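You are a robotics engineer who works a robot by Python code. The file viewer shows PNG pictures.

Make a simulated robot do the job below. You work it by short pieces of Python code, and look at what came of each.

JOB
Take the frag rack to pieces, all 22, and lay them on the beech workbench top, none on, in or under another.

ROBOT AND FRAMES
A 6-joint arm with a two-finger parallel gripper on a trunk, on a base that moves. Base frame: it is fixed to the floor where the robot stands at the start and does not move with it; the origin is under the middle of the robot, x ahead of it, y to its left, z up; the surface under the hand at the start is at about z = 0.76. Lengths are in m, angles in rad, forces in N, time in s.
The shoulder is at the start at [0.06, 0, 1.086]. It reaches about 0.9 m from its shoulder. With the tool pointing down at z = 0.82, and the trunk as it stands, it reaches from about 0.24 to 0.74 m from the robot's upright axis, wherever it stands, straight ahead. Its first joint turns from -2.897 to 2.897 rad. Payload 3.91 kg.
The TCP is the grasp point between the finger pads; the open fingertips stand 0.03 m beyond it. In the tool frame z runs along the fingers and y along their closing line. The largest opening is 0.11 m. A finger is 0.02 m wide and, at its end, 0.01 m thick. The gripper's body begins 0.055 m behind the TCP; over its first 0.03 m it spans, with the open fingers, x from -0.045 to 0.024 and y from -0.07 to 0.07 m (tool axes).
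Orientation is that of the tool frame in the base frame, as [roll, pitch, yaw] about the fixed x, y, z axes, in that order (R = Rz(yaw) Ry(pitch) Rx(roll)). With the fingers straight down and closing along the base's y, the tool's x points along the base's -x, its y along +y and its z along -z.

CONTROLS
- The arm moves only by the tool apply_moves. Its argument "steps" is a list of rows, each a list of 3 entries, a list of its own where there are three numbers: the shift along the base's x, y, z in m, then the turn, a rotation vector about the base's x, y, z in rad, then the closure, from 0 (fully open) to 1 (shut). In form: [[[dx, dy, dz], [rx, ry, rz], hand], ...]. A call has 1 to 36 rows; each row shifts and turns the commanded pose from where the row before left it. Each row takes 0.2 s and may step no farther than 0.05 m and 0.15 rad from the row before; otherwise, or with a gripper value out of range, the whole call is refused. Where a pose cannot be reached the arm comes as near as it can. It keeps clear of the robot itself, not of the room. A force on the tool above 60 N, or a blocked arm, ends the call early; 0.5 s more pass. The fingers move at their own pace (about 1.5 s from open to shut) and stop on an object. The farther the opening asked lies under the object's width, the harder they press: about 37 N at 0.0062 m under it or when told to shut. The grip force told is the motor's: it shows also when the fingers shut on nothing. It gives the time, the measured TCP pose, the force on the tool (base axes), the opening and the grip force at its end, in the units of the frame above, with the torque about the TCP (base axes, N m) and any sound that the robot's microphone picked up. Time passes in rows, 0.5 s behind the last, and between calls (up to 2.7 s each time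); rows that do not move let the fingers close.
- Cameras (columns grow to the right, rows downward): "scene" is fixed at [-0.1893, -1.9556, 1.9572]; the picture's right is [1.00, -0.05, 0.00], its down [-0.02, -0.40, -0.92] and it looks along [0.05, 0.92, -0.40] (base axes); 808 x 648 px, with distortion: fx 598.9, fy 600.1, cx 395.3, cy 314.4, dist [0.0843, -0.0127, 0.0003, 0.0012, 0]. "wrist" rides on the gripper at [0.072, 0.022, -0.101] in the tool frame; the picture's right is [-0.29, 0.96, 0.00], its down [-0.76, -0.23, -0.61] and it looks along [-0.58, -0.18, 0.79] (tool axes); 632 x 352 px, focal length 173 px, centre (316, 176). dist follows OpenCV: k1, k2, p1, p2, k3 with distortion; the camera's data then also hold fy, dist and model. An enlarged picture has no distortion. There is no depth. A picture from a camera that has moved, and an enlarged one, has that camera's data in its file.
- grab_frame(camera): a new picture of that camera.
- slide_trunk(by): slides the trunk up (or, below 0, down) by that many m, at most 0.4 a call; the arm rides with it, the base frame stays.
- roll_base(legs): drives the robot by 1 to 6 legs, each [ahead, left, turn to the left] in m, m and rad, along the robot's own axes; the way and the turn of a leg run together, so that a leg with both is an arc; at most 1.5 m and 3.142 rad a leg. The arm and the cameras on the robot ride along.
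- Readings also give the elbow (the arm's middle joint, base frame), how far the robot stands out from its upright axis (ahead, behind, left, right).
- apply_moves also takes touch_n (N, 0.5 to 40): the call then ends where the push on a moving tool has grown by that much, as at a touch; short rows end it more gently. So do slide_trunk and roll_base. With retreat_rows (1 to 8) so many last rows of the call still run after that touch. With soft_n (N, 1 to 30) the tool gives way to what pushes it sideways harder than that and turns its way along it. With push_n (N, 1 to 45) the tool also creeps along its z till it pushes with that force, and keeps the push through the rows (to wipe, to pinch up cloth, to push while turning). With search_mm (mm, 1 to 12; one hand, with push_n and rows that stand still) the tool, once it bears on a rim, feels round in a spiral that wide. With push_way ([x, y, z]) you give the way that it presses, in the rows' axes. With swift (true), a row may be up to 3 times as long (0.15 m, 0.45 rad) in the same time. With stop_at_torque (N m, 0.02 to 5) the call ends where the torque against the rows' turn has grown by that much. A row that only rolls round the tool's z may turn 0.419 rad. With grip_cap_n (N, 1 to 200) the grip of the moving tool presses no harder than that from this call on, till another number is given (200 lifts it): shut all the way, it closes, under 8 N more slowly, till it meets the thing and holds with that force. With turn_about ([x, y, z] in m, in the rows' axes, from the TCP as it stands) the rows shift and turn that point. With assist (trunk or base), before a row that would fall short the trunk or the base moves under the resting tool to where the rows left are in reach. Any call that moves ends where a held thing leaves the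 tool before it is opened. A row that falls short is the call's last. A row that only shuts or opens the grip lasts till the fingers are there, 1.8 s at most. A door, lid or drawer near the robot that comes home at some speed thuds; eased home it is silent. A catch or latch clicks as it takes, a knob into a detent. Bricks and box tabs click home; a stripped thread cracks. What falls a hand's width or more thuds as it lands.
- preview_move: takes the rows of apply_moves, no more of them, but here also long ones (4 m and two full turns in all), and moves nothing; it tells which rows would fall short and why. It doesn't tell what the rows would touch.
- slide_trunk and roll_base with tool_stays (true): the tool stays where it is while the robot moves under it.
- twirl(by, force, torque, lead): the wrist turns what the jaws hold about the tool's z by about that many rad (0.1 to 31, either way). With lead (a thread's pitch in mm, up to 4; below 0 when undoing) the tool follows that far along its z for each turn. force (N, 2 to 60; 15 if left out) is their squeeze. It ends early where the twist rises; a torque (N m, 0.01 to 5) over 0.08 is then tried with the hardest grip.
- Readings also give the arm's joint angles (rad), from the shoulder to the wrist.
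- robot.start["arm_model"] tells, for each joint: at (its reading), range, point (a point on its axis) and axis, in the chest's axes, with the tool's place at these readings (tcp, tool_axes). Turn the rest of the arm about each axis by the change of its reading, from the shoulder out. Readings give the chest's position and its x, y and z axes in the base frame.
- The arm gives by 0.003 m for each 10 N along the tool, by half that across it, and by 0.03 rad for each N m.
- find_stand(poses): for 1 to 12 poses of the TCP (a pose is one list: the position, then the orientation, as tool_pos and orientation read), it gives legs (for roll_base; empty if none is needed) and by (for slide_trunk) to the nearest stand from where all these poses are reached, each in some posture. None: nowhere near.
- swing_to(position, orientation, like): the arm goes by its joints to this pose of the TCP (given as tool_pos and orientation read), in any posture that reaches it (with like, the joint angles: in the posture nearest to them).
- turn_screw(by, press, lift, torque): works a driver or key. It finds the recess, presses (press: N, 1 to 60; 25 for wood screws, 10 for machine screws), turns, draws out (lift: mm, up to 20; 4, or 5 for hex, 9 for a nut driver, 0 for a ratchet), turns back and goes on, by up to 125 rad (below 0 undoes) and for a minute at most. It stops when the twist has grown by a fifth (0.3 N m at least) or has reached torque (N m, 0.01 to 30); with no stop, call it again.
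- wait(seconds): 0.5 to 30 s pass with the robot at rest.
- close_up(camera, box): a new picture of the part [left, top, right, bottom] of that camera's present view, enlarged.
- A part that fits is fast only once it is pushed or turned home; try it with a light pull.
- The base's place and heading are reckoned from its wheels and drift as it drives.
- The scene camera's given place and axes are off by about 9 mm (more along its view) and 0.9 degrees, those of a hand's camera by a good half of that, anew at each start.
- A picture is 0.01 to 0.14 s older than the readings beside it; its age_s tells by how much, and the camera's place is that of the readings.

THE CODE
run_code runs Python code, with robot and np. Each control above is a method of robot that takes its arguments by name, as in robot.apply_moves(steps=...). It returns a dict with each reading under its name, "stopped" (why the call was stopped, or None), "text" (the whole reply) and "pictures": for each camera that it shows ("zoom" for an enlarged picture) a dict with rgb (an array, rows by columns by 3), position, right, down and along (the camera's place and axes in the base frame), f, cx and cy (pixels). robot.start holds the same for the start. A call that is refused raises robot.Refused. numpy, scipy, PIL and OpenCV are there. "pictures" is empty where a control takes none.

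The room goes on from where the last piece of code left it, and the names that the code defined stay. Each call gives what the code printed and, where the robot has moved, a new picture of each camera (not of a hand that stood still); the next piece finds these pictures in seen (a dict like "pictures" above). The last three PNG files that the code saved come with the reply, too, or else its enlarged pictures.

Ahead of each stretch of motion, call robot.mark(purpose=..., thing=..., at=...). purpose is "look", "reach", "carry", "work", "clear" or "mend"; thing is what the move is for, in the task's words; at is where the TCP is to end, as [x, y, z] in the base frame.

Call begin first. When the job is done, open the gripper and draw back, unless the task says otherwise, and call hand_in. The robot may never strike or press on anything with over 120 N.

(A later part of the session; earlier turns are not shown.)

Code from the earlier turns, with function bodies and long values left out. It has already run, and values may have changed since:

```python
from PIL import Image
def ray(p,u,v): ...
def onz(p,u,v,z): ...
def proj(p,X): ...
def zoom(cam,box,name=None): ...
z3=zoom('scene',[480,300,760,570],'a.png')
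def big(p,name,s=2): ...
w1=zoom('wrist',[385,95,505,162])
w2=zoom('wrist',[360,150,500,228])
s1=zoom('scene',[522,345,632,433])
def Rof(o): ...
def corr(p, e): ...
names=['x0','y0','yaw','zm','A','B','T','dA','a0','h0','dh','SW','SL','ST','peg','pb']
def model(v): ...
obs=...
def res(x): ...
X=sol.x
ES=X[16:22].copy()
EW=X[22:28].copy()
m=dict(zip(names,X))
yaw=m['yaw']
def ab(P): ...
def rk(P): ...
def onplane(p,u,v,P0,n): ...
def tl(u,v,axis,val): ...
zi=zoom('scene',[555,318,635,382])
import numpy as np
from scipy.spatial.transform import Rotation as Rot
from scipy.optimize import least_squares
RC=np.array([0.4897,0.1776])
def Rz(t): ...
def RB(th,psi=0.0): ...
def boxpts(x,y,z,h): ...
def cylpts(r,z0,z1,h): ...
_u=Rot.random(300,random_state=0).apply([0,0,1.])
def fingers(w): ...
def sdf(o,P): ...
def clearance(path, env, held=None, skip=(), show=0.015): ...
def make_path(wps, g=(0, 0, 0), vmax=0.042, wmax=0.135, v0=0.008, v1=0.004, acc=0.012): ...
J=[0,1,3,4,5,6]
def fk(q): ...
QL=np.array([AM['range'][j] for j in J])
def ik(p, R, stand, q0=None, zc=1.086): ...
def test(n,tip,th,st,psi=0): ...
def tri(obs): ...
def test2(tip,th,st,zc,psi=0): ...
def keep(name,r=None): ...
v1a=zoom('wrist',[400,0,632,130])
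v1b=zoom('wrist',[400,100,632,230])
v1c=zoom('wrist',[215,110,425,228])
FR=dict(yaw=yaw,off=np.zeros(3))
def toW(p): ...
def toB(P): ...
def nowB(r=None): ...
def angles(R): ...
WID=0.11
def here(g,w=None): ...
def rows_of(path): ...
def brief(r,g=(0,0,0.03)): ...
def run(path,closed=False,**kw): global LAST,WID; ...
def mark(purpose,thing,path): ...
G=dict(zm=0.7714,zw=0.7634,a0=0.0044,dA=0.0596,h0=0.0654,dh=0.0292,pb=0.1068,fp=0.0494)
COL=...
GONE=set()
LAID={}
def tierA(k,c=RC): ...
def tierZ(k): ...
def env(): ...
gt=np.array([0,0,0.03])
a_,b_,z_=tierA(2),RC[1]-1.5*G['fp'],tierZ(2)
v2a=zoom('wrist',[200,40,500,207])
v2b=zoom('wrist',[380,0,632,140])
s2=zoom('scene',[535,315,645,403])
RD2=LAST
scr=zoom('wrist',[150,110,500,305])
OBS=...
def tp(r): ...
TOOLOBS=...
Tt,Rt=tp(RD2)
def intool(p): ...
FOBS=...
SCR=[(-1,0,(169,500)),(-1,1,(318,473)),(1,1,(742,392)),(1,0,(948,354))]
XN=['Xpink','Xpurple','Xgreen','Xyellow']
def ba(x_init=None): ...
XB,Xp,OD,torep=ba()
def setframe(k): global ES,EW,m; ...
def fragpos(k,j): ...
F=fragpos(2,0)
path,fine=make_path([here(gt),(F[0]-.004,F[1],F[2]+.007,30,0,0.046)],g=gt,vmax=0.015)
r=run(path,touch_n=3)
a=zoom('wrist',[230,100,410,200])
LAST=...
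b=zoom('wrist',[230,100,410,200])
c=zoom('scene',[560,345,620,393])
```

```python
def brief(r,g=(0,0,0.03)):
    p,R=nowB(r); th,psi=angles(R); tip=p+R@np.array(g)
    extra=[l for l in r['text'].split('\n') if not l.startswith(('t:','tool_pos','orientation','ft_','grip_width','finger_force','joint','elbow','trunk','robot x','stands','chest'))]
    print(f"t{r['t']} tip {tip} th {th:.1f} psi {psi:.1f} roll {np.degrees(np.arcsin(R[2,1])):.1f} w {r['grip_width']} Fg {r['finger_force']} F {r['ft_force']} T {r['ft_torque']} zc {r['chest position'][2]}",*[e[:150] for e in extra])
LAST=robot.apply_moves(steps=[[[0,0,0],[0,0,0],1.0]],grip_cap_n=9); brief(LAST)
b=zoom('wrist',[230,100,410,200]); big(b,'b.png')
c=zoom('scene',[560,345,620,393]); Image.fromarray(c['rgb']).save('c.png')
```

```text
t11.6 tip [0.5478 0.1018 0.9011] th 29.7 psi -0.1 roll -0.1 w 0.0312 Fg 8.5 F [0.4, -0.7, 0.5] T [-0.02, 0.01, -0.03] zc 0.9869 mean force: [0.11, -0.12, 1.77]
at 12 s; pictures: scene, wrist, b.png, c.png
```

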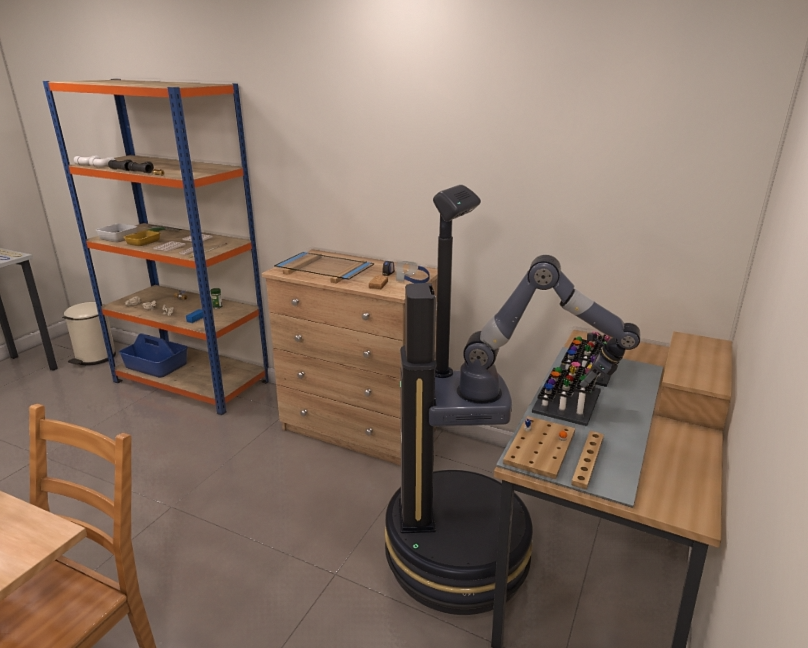

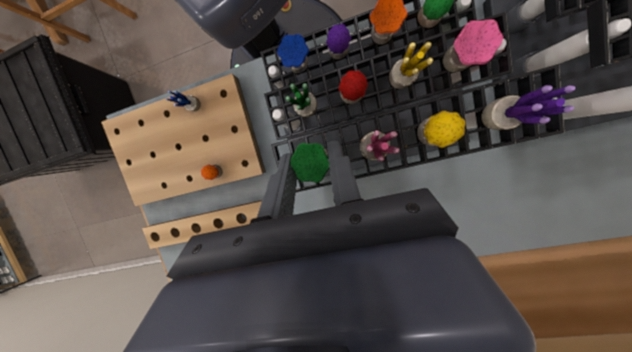

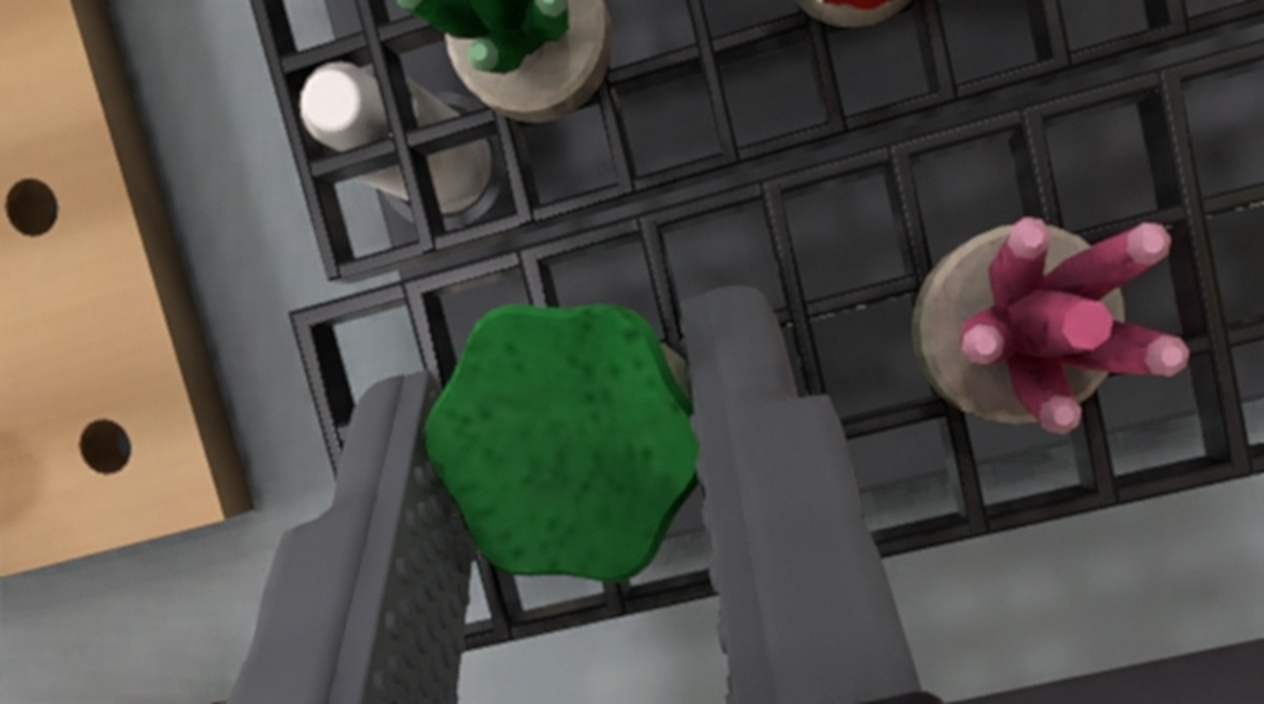

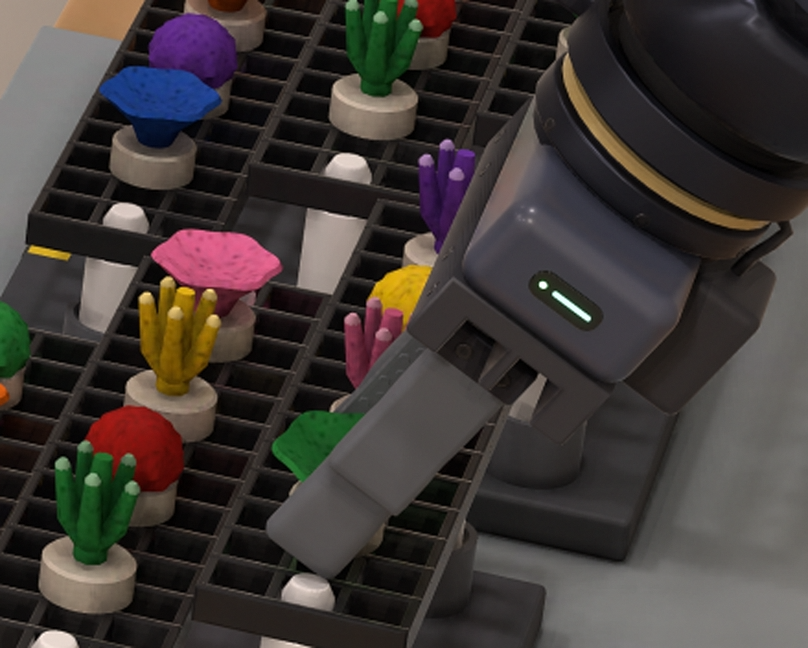

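```python
h=here(gt)
path,fine=make_path([h,(h[0],h[1],h[2]+0.038,30,0,h[5])],g=gt,vmax=0.015,v0=0.004,v1=0.008,acc=0.006)
robot.mark(purpose='carry',thing='green plate frag',at=[float(v) for v in toW([0.925,-0.255,0.80])])
r=run(path,closed=True)
b=zoom('wrist',[230,100,410,200]); big(b,'b.png')
c=zoom('scene',[565,352,615,392]); big(c,'c.png')
```

```text
t12.7 tip [0.5491 0.1038 0.939 ] th 30.0 psi -0.0 roll 0.2 w 0.0314 Fg 8.1 F [0.3, 0.0, 0.0] T [0.01, 0.0, 0.02] zc 0.9869
at 13 s; pictures: scene, wrist, b.png, c.png
```

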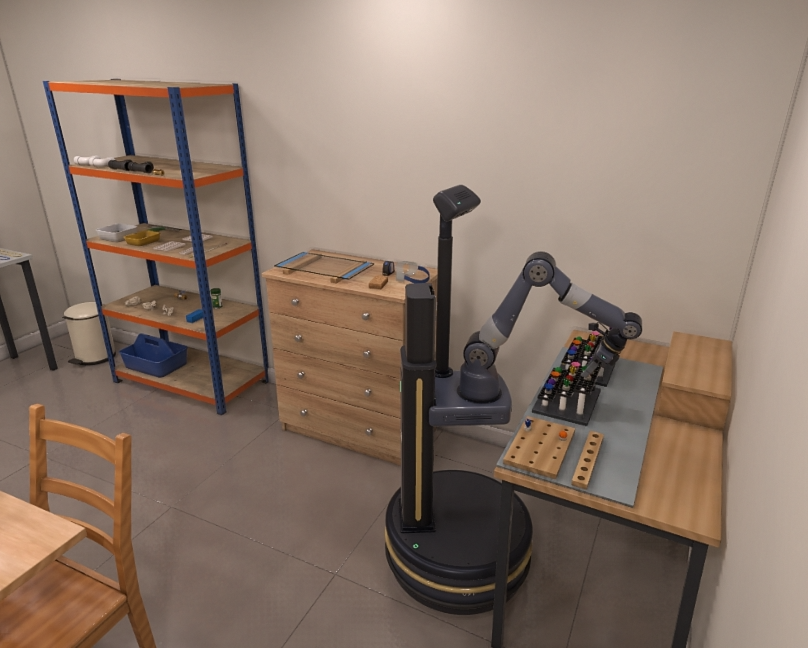

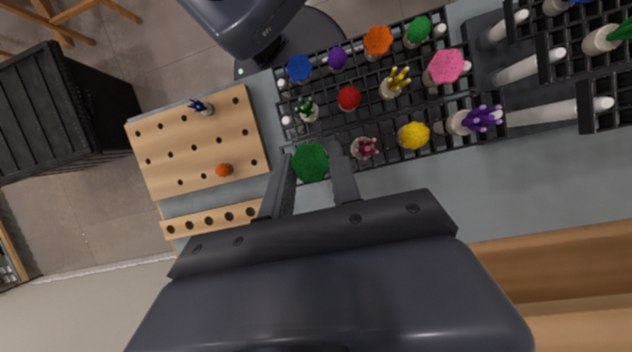

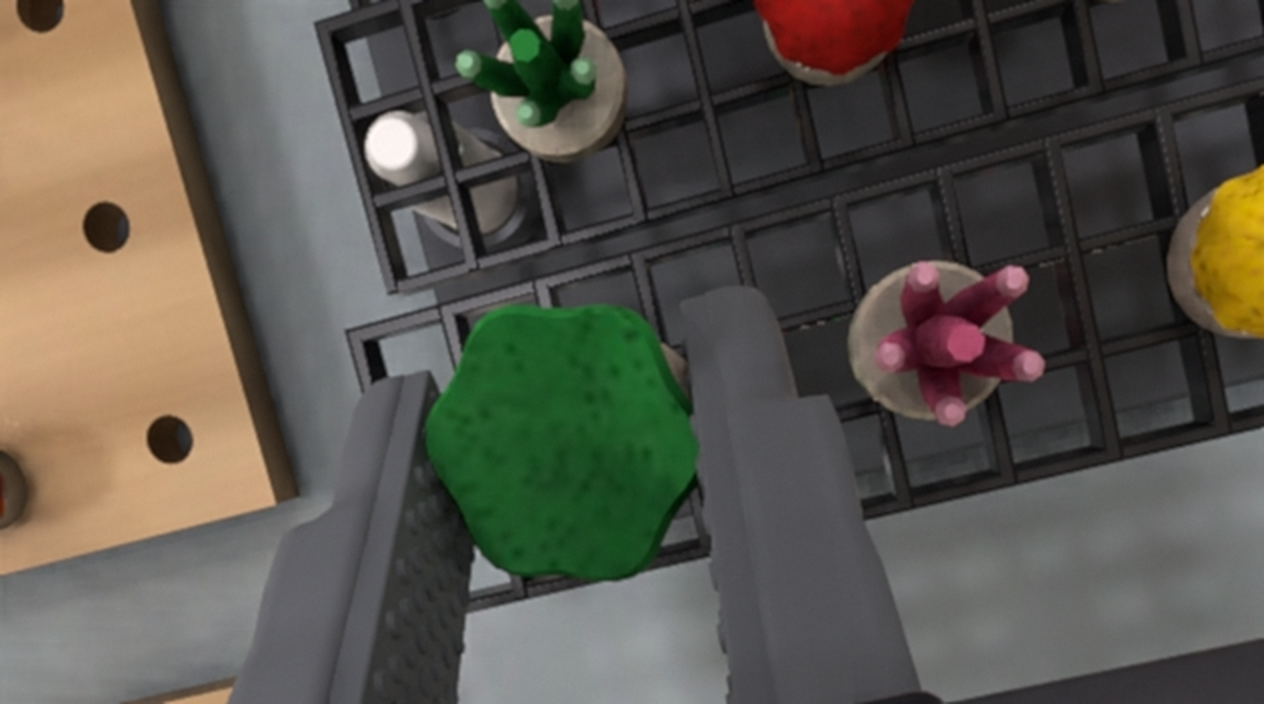

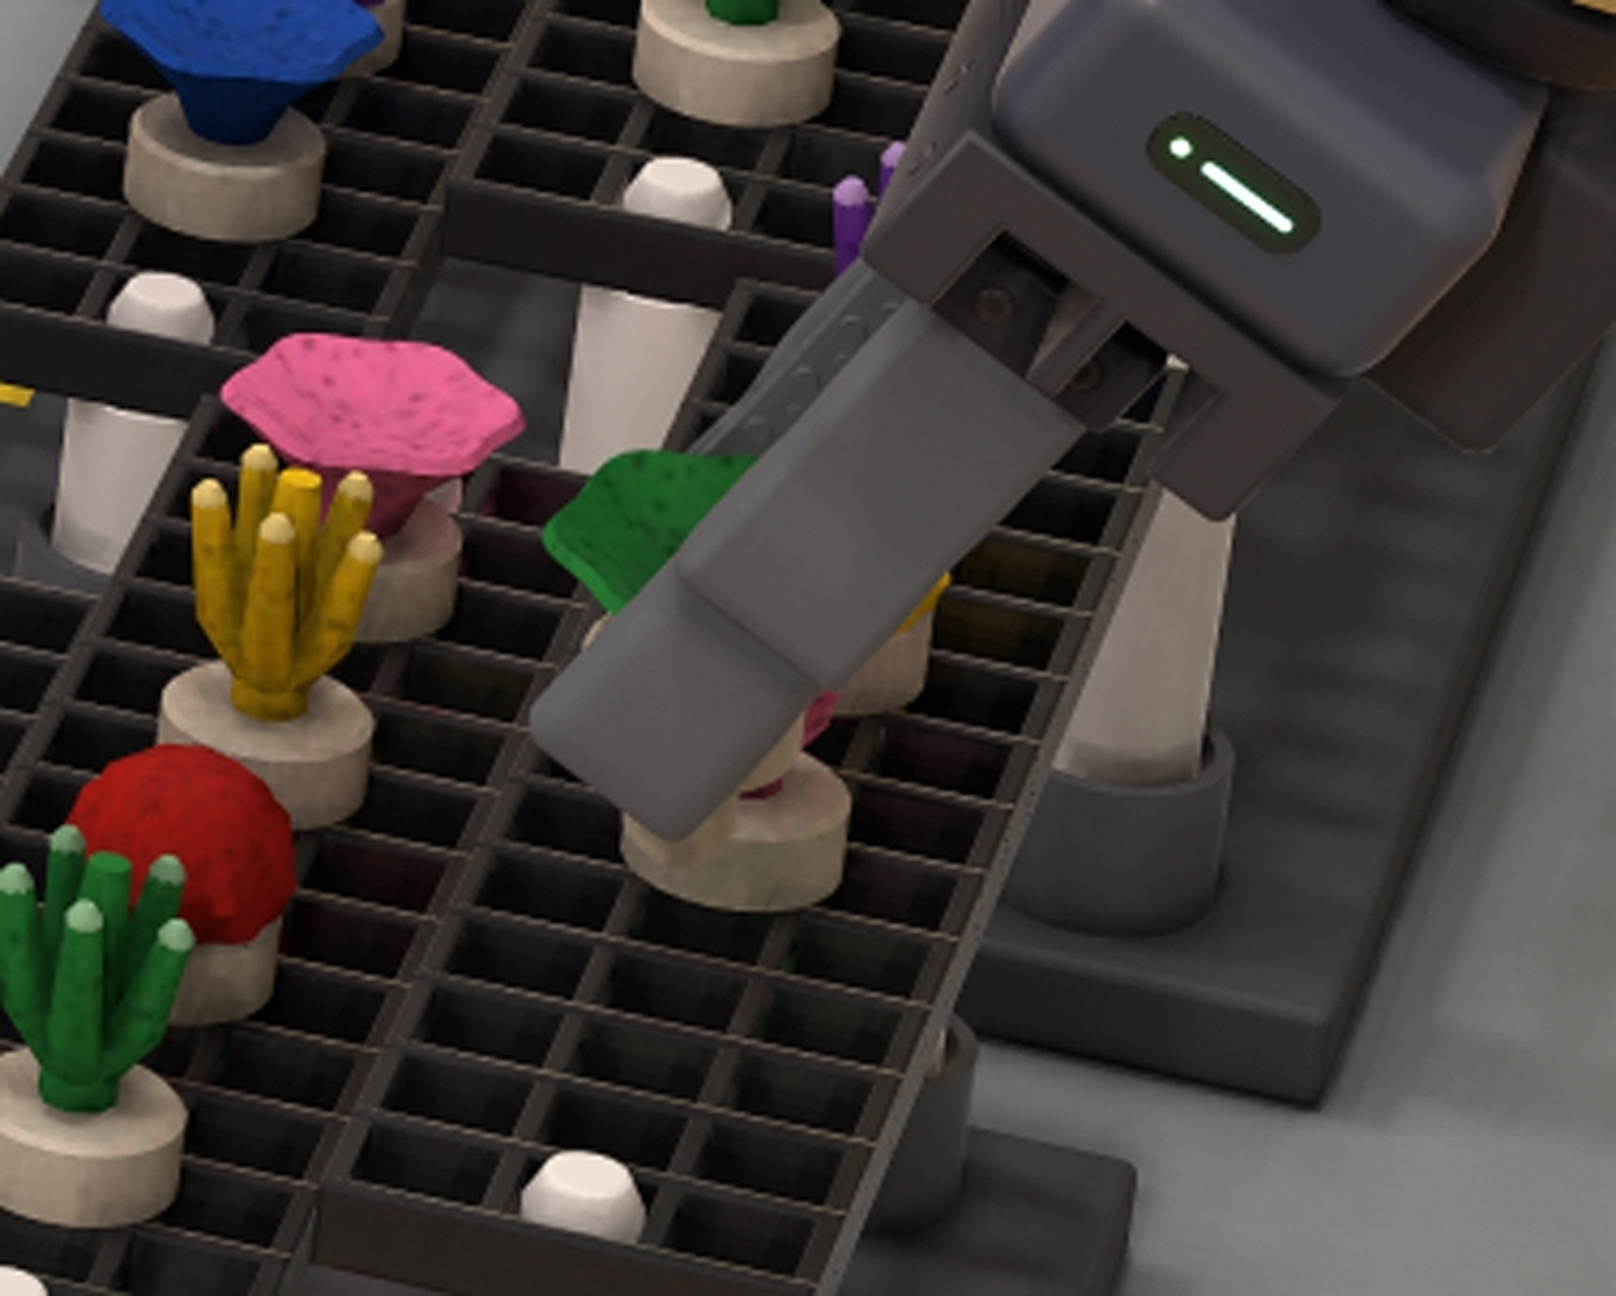

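```python
def fragpts(kind):
    P=[cylpts(.0125,0,.008,.004),cylpts(.006,-.019,0,.004)]
    if kind=='plate': P+=[cylpts(.017,.026,.030,.004),cylpts(.006,.008,.02,.004)]
    elif kind=='ball': P+=[_u[:150]*.0122+[0,0,.018]]
    else: P+=[cylpts(.011,.02,.039,.004)]
    return np.vstack(P)
gF=gt+RB(30).T@np.array([0.006,0,-0.007])
HELD=fragpts('plate')@RB(30)+gF
def joints(path,zc=None):
    r=LAST; st=toB(np.r_[r['chest position'][:2],0])[:2]; q=np.array(r['joint angles'])[J]; Q=[]
    for p,R,w in path:
        pc=toW(p)-np.array(r['chest position']); Rc=Rz(FR['yaw'])@R; C=np.array(r['chest axes']).T
        pc=C.T@pc; Rc=C.T@Rc
        def f(x):
            a,b,_=fk(x); return np.r_[a-pc,0.3*Rot.from_matrix(b@Rc.T).as_rotvec()]
        s=least_squares(f,np.clip(q,QL[:,0]+1e-3,QL[:,1]-1e-3),bounds=(QL[:,0],QL[:,1])); q=s.x; Q.append(np.r_[q,np.linalg.norm(s.fun)])
    Q=np.array(Q); return f"qmin {np.round(Q.min(0)[:6],2)} qmax {np.round(Q.max(0)[:6],2)} step {np.round(np.abs(np.diff(Q,axis=0)).max(),2)} err {Q[:,6].max():.4f}"
GONE.add('F20')
spot=(0.943,-0.252)
path,fine=make_path([here(gF,0.031),(0.72,-0.06,0.91,2,0,.031,.1),(spot[0]-.008,spot[1],G['zw']+.045,-40,0,.031,.06),(spot[0],spot[1],G['zw']+.021,-40,0,.031)],g=gF)
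print(len(path),clearance(fine,env(),held=HELD,show=.025)); print(joints(path))
print(robot.preview_move(steps=rows_of(path))['text'])
```

```text
19 held/wood 9@54, fing/F21 11@0, fing/wood 11@54, held/S2 15@6, held/P2rpeg 19@4, held/wallB 22@54, held/F21 24@0
qmin [ 0.35  0.58  0.65 -0.01  0.6  -0.79] qmax [0.97 1.3  1.41 0.51 1.67 0.15] step 0.11 err 0.0000
every row is in reach
at 13 s; pictures: scene, wrist
```

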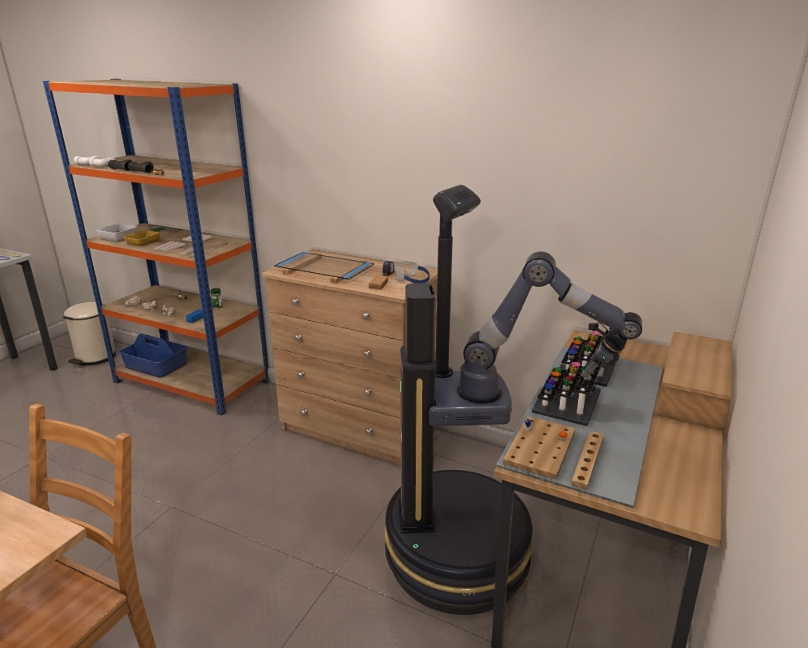

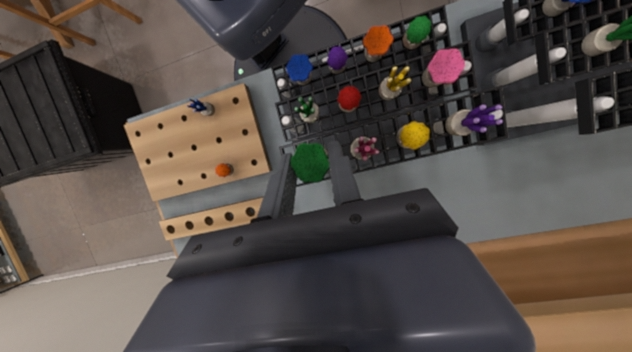

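```python
def sB(p,u,v,z):
    P=onz(corr(p,ES),u,v,z); return Rz(m['yaw']).T@(P-[m['x0'],m['y0'],0])+np.r_[RC,0]
zw,zm=G['zw'],G['zm']
for n,(u,v),z in [('bench fr',(111,411),zw),('bench br',(636,569),zw),('bench fl',(300,72),zw),('mat br',(440,489),zm),('mat bl',(511,159),zm),('mat fl',(277,114),zm),('riser fr',(499,276),zw),('riser br',(649,309),zw),('bench left edge',(526,112),zw),('strip fr',(295,445),zm),('strip br',(331,454),zm)]:
    print(n,sB(z3,u,v,z))
for n,(u,v),z in (('s2fl',(1031,243),tierZ(2)),('s2bl',(1297,291),tierZ(2)),('s2br',(1107,768),tierZ(2)),('s0fl',(404,395),tierZ(0)),('bench corner',(380,241),zw)): print(n,sB(zi,u/2,v/2,z))
if sB(z3,636,569,zw)[0]>0.974:
    r=run(path,closed=True)
    b=zoom('wrist',[200,90,440,224]); big(b,'b.png')
    c=zoom('scene',[660,480,740,544]); big(c,'c.png')
```

```text
bench fr [ 0.3762 -0.3072  0.762 ]
bench br [ 0.9803 -0.3197  0.762 ]
bench fl [0.375  0.8379 0.762 ]
mat br [ 0.7714 -0.2882  0.77  ]
mat bl [0.7694 0.6179 0.77  ]
mat fl [0.3788 0.6213 0.77  ]
riser fr [0.7872 0.241  0.762 ]
riser br [0.9845 0.2413 0.762 ]
bench left edge [0.7766 0.8363 0.762 ]
strip fr [ 0.6023 -0.2824  0.77  ]
strip br [ 0.645  -0.2803  0.77  ]
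s2fl [0.5438 0.5977 0.8941]
s2bl [0.5956 0.5965 0.8941]
s2br [0.5953 0.3639 0.8941]
s0fl [0.4242 0.5976 0.8356]
bench corner [0.3767 0.8372 0.762 ]
t17.2 tip [ 0.9348 -0.2537  0.7801] th -39.8 psi 0.0 roll -0.2 w 0.0314 Fg 8.5 F [0.4, -1.0, 0.0] T [0.0, 0.03, -0.01] zc 0.9853
at 17 s; pictures: scene, wrist, b.png, c.png
```

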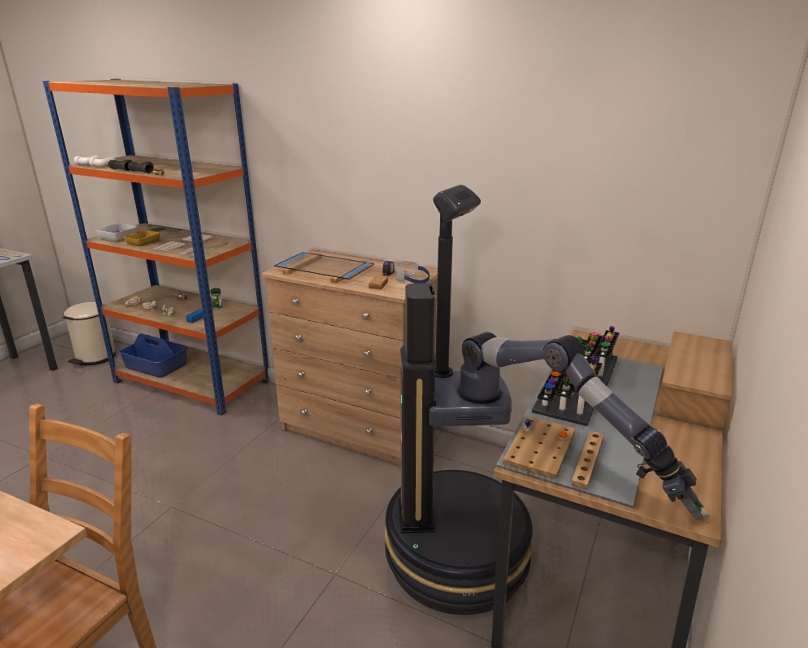

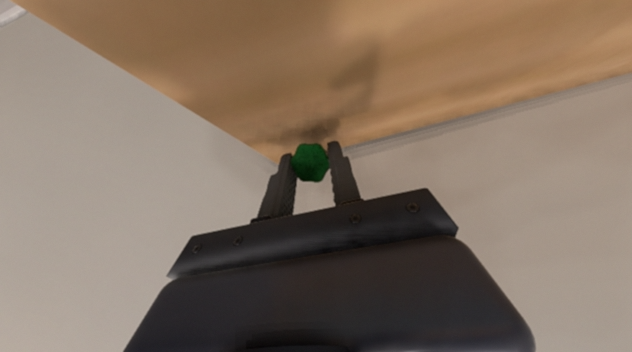

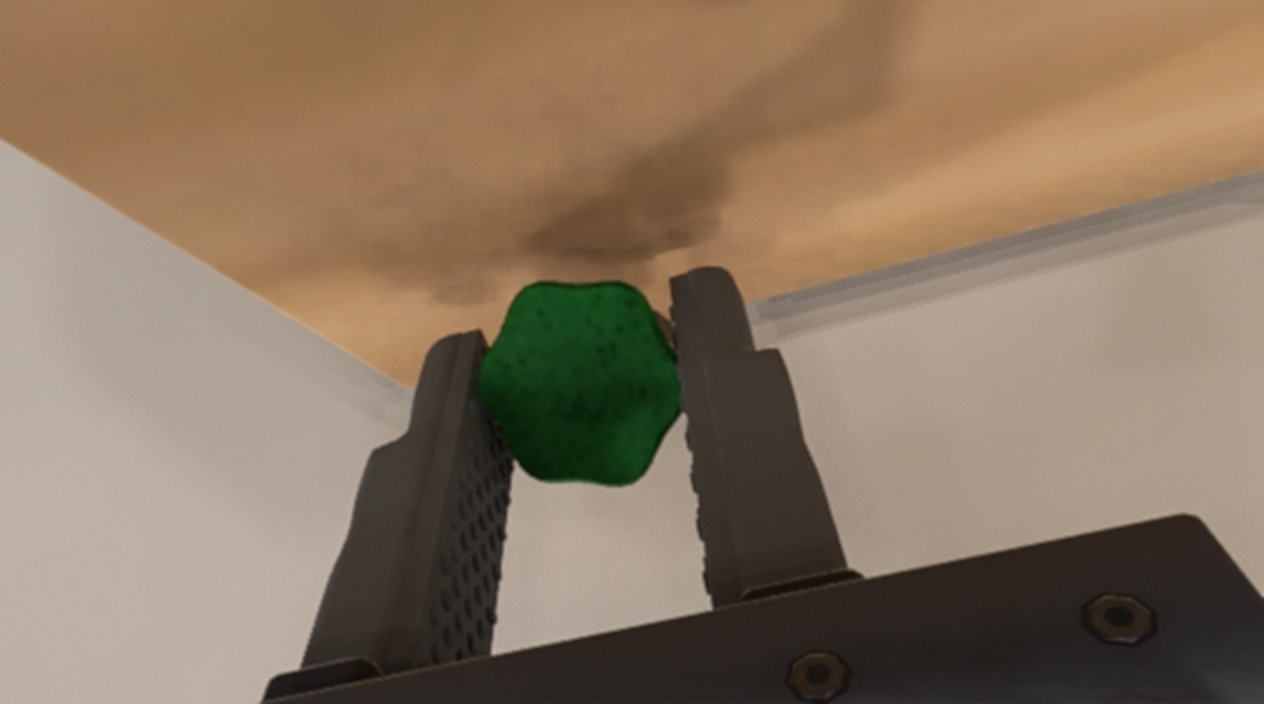

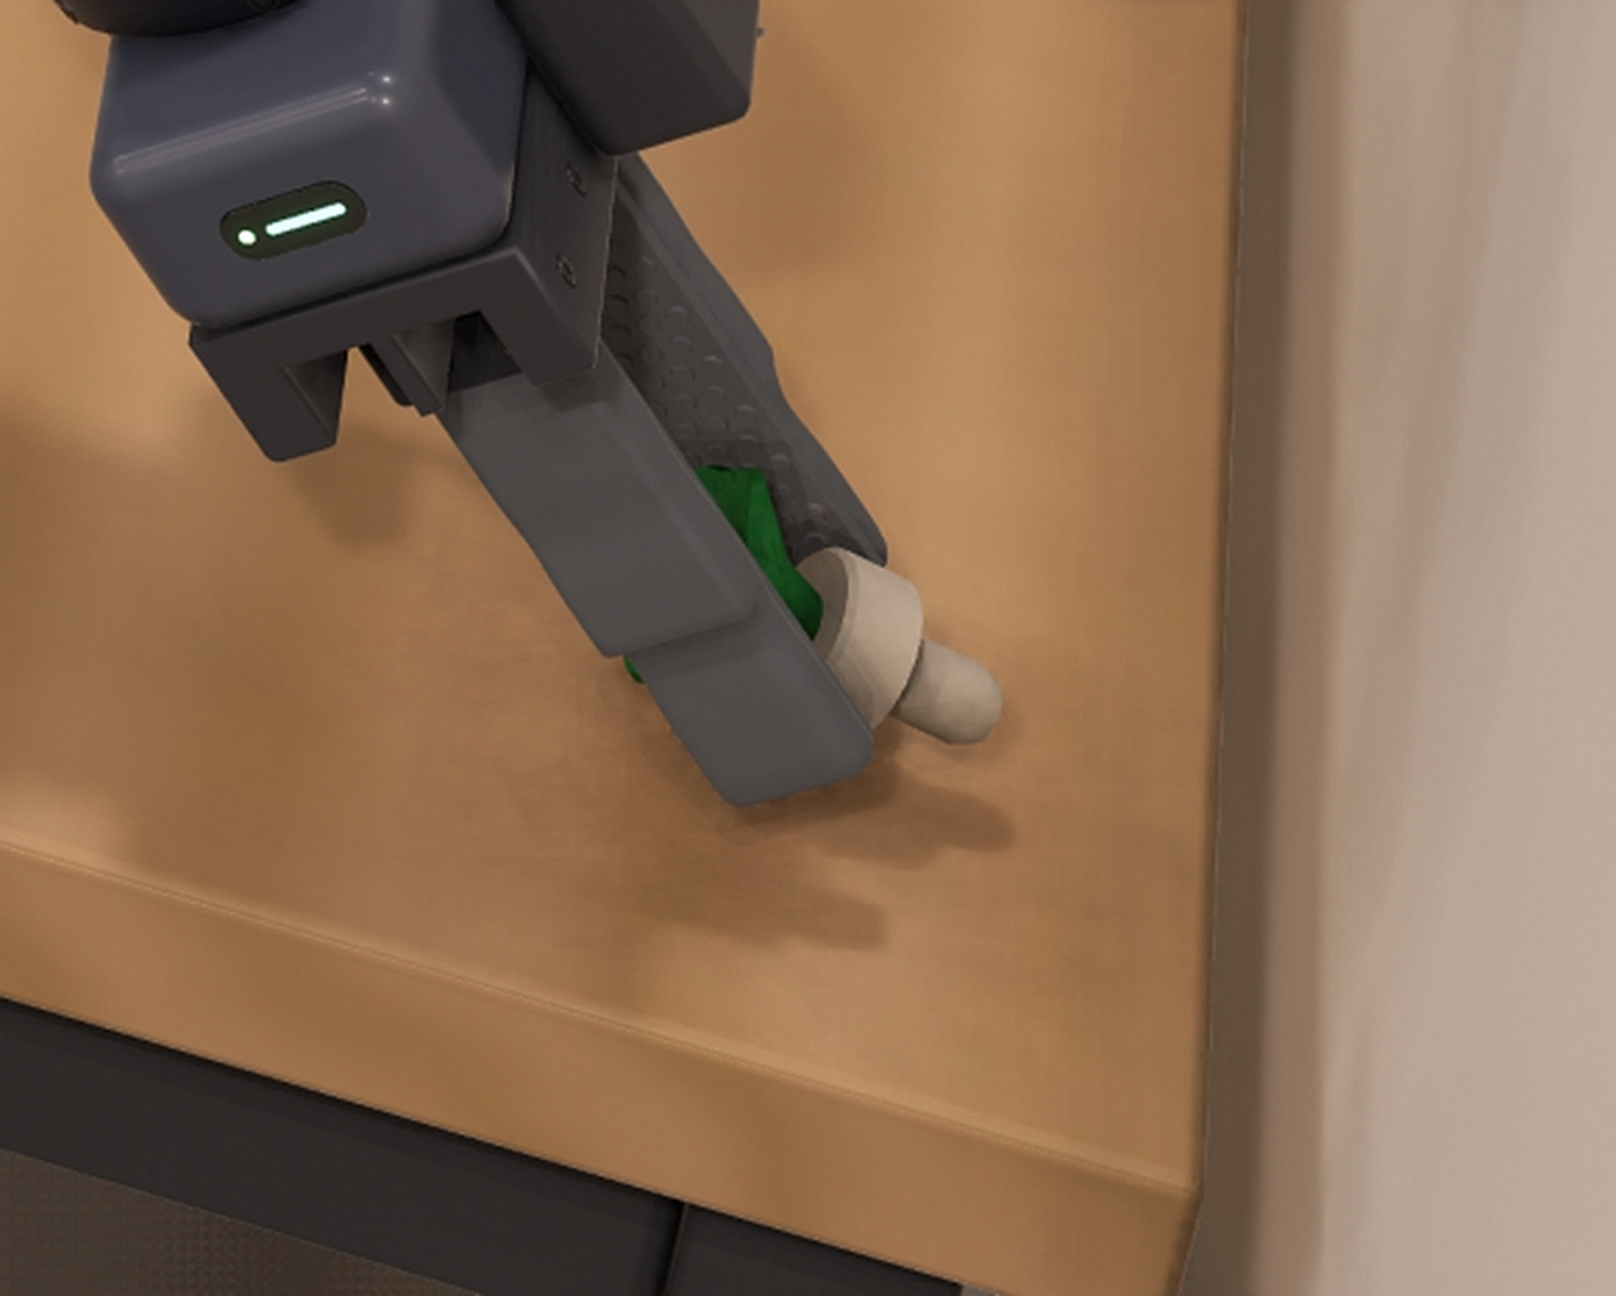

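```python
LAST=robot.apply_moves(steps=[[[0,0,-0.003],[0,0,0],1.0]]*4+[[[0,0,-0.002],[0,0,0],1.0]],touch_n=1.5); brief(LAST)
c=zoom('scene',[675,490,725,530]); Image.fromarray(c['rgb']).save('a.png')
if LAST['stopped']:
    p,R=nowB()
    robot.mark(purpose='clear',thing='green plate frag',at=[float(v) for v in toW(p-R[:,2]*0.05)])
    LAST=robot.apply_moves(steps=[[[0,0,0],[0,0,0],1-0.039/0.11]]); WID=0.039; brief(LAST)
    c=zoom('scene',[675,490,725,530]); Image.fromarray(c['rgb']).save('b.png')
    b=zoom('wrist',[230,100,410,200],'c.png')
```

```text
t18.9 tip [ 0.934  -0.2539  0.7691] th -39.9 psi -0.0 roll -0.1 w 0.0314 Fg 8.4 F [0.4, -0.9, 1.1] T [0.0, -0.05, -0.02] zc 0.9853 stopped in row 5: the force on the tool changed by as much as was asked; the commanded pose now lies on the row's line, as far along as the tool got
t19.5 tip [ 0.9333 -0.2538  0.7688] th -39.8 psi 0.1 roll -0.1 w 0.0393 Fg 0.1 F [0.0, -0.1, 0.3] T [0.02, 0.0, 0.01] zc 0.9853 mean force: [0.08, -0.08, 0.25]
at 20 s; pictures: scene, wrist, a.png, b.png, c.png
```

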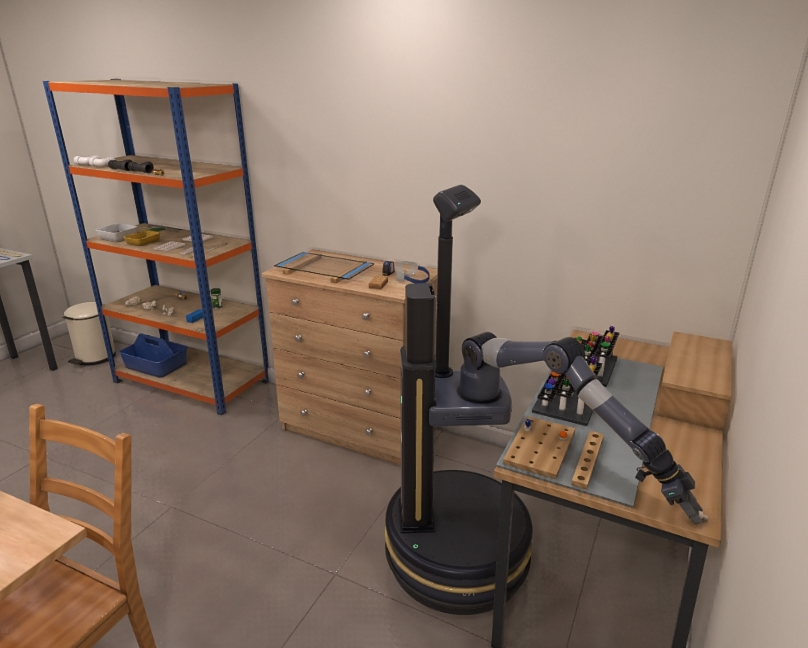

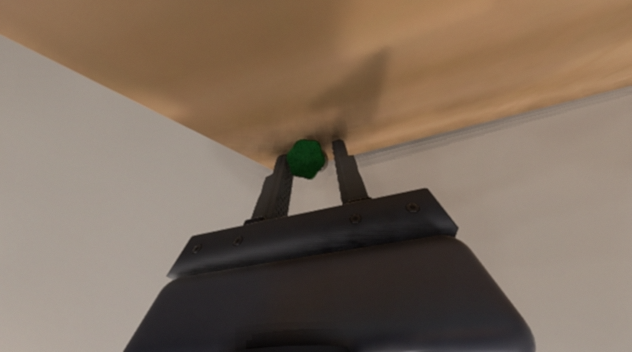

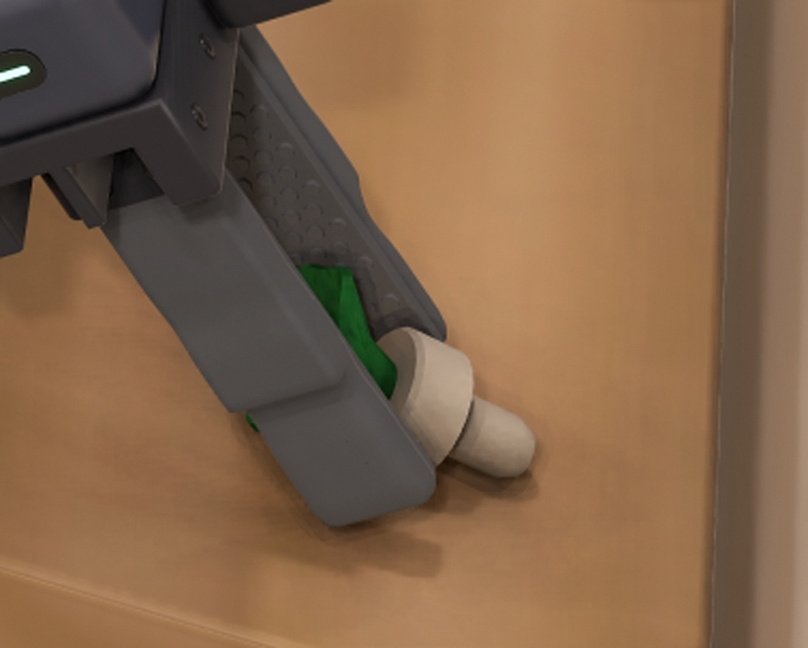

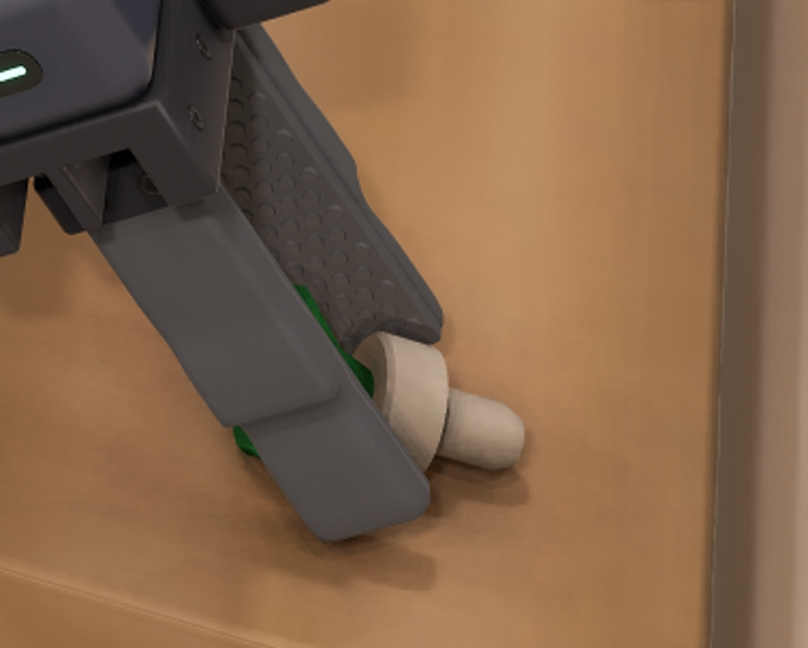

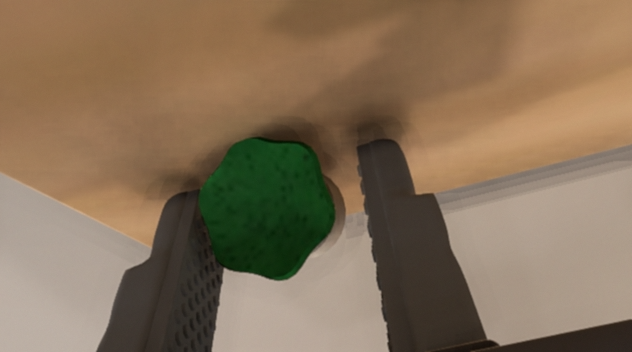

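```python
G['zw']=0.761
b0=zoom('wrist',[230,100,410,200],'a.png')
h=here(gt); R=RB(-40)
path,fine=make_path([h,(*(np.array(h[:3])-R[:,2]*0.012),-40,0,0.047)],g=gt,vmax=0.005,v0=0.003,v1=0.003)
r=run(path)
c=zoom('scene',[675,490,725,530]); Image.fromarray(c['rgb']).save('b.png')
b=zoom('wrist',[230,100,410,200],'c.png')
```

```text
t20.4 tip [ 0.9265 -0.2546  0.7776] th -39.8 psi 0.1 roll -0.1 w 0.0478 Fg 0.1 F [-0.2, -1.1, -0.1] T [-0.01, 0.01, 0.02] zc 0.9853
at 20 s; pictures: scene, wrist, a.png, b.png, c.png
```

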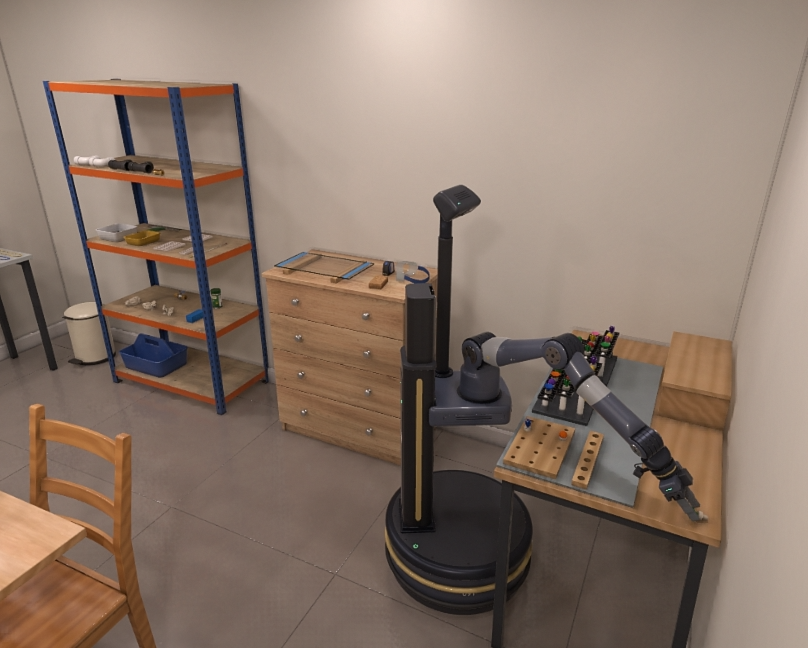

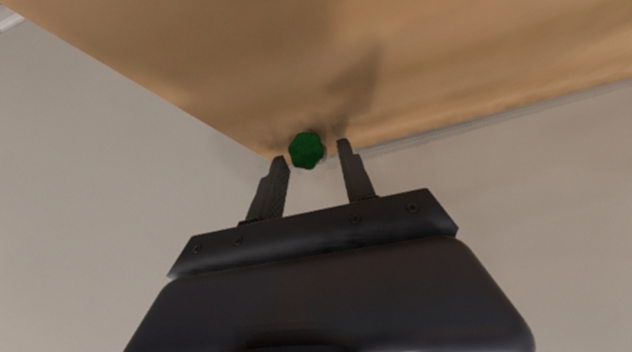

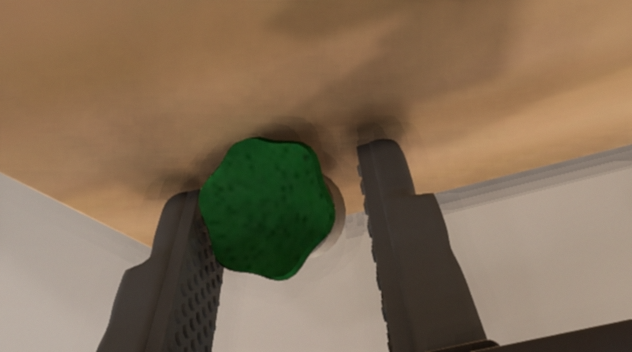

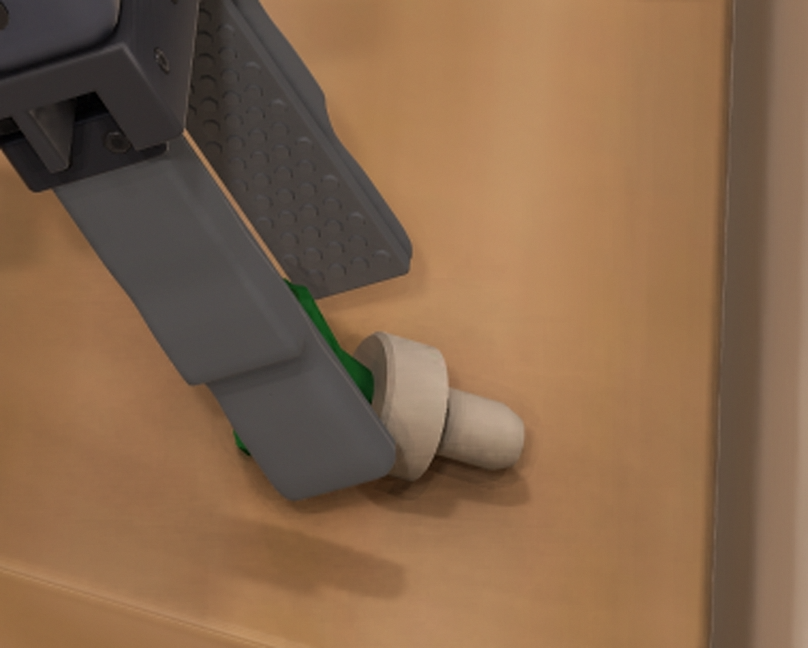

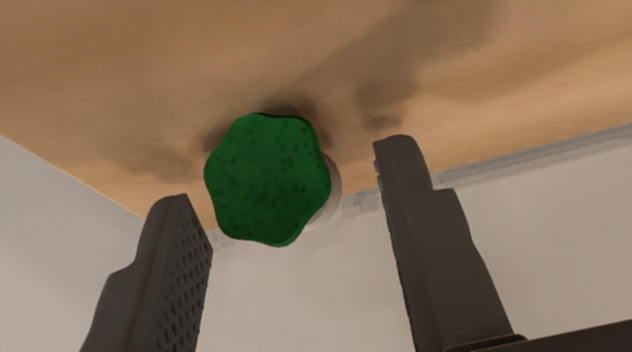

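```python
def minclear(s):
    return [(t.split(' ')[0],float(t.split(' ')[1].split('@')[0]),int(t.split('@')[1])) for t in s.split(', ') if t]
def gate(fine,held=None,allow={},default=4,show=0.012,E=None):
    s=clearance(fine,E or env(),held=held,show=show); print('  clear:',s)
    for n,d,i in minclear(s):
        lim=default
        for k,v in allow.items():
            if n.startswith(k): lim=v
        if d<lim: raise RuntimeError(f'too close: {n} {d}@{i}')
LAID['L20']=('b',(.912,-.273,G['zw']),(.96,-.238,G['zw']+.033))
def kind(k,j): return COL[k][j].split()[1]
def reach_frag(k,j,db=0.0,da=0.0,dry=False,pre=[]):
    F=fragpos(k,j)+[da,db,0]; kd=kind(k,j); outer=j in (0,3)
    w=0.042 if kd=='plate' else (0.034 if outer else 0.036)
    hz=0.0095 if (kd=='plate' and outer) else (0.008 if kd=='plate' else 0.007)
    tip=F+[-.004,0,hz]; up=np.array([.5,0,.866]); h=here(gt)
    top=tip+up*(0.062+ (0.015 if k==1 else 0.035 if k==0 else 0))
    wps=[h]+pre+[(0.70,(h[1]*.35+F[1]*.65),0.945,8,0,w,.10),(*top,30,0,w,.05),(*tip,30,0,w)]
    path,fine=make_path(wps,g=gt,v1=0.003)
    gate(fine,allow={f'fing/F{k}{j}':2,f'fing/S{k}':1,f'fing/P{k}':0.5,'fing/F':2,'fing/L':-9,'fing/wood':0}); print('  ',len(path),joints(path))
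    if dry: return
    mark('reach',COL[k][j]+' frag',path); run(path)
    return F
h=here(gt); R=RB(-40)
F=reach_frag(2,1,pre=[(*(np.array(h[:3])-R[:,2]*0.05),-40,0,0.047,.03)])
a=zoom('wrist',[230,100,410,200]); big(a,'a.png')
c=zoom('scene',[640,440,740,540],'c.png')
```

```text
clear: fing/S2 2@63, fing/L20 5@0, fing/F21 5@59, fing/F22 6@63, fing/wood 10@0
   22 qmin [ 0.25  0.66  0.69 -0.    0.58 -0.85] qmax [0.98 1.28 1.4  0.55 1.73 0.24] step 0.14 err 0.0000
t25.6 tip [0.5496 0.1559 0.9003] th 29.7 psi 0.0 roll -0.4 w 0.0364 Fg 0.1 F [0.6, -0.2, -0.2] T [0.02, -0.01, 0.01] zc 0.9862
at 26 s; pictures: scene, wrist, a.png, c.png
```

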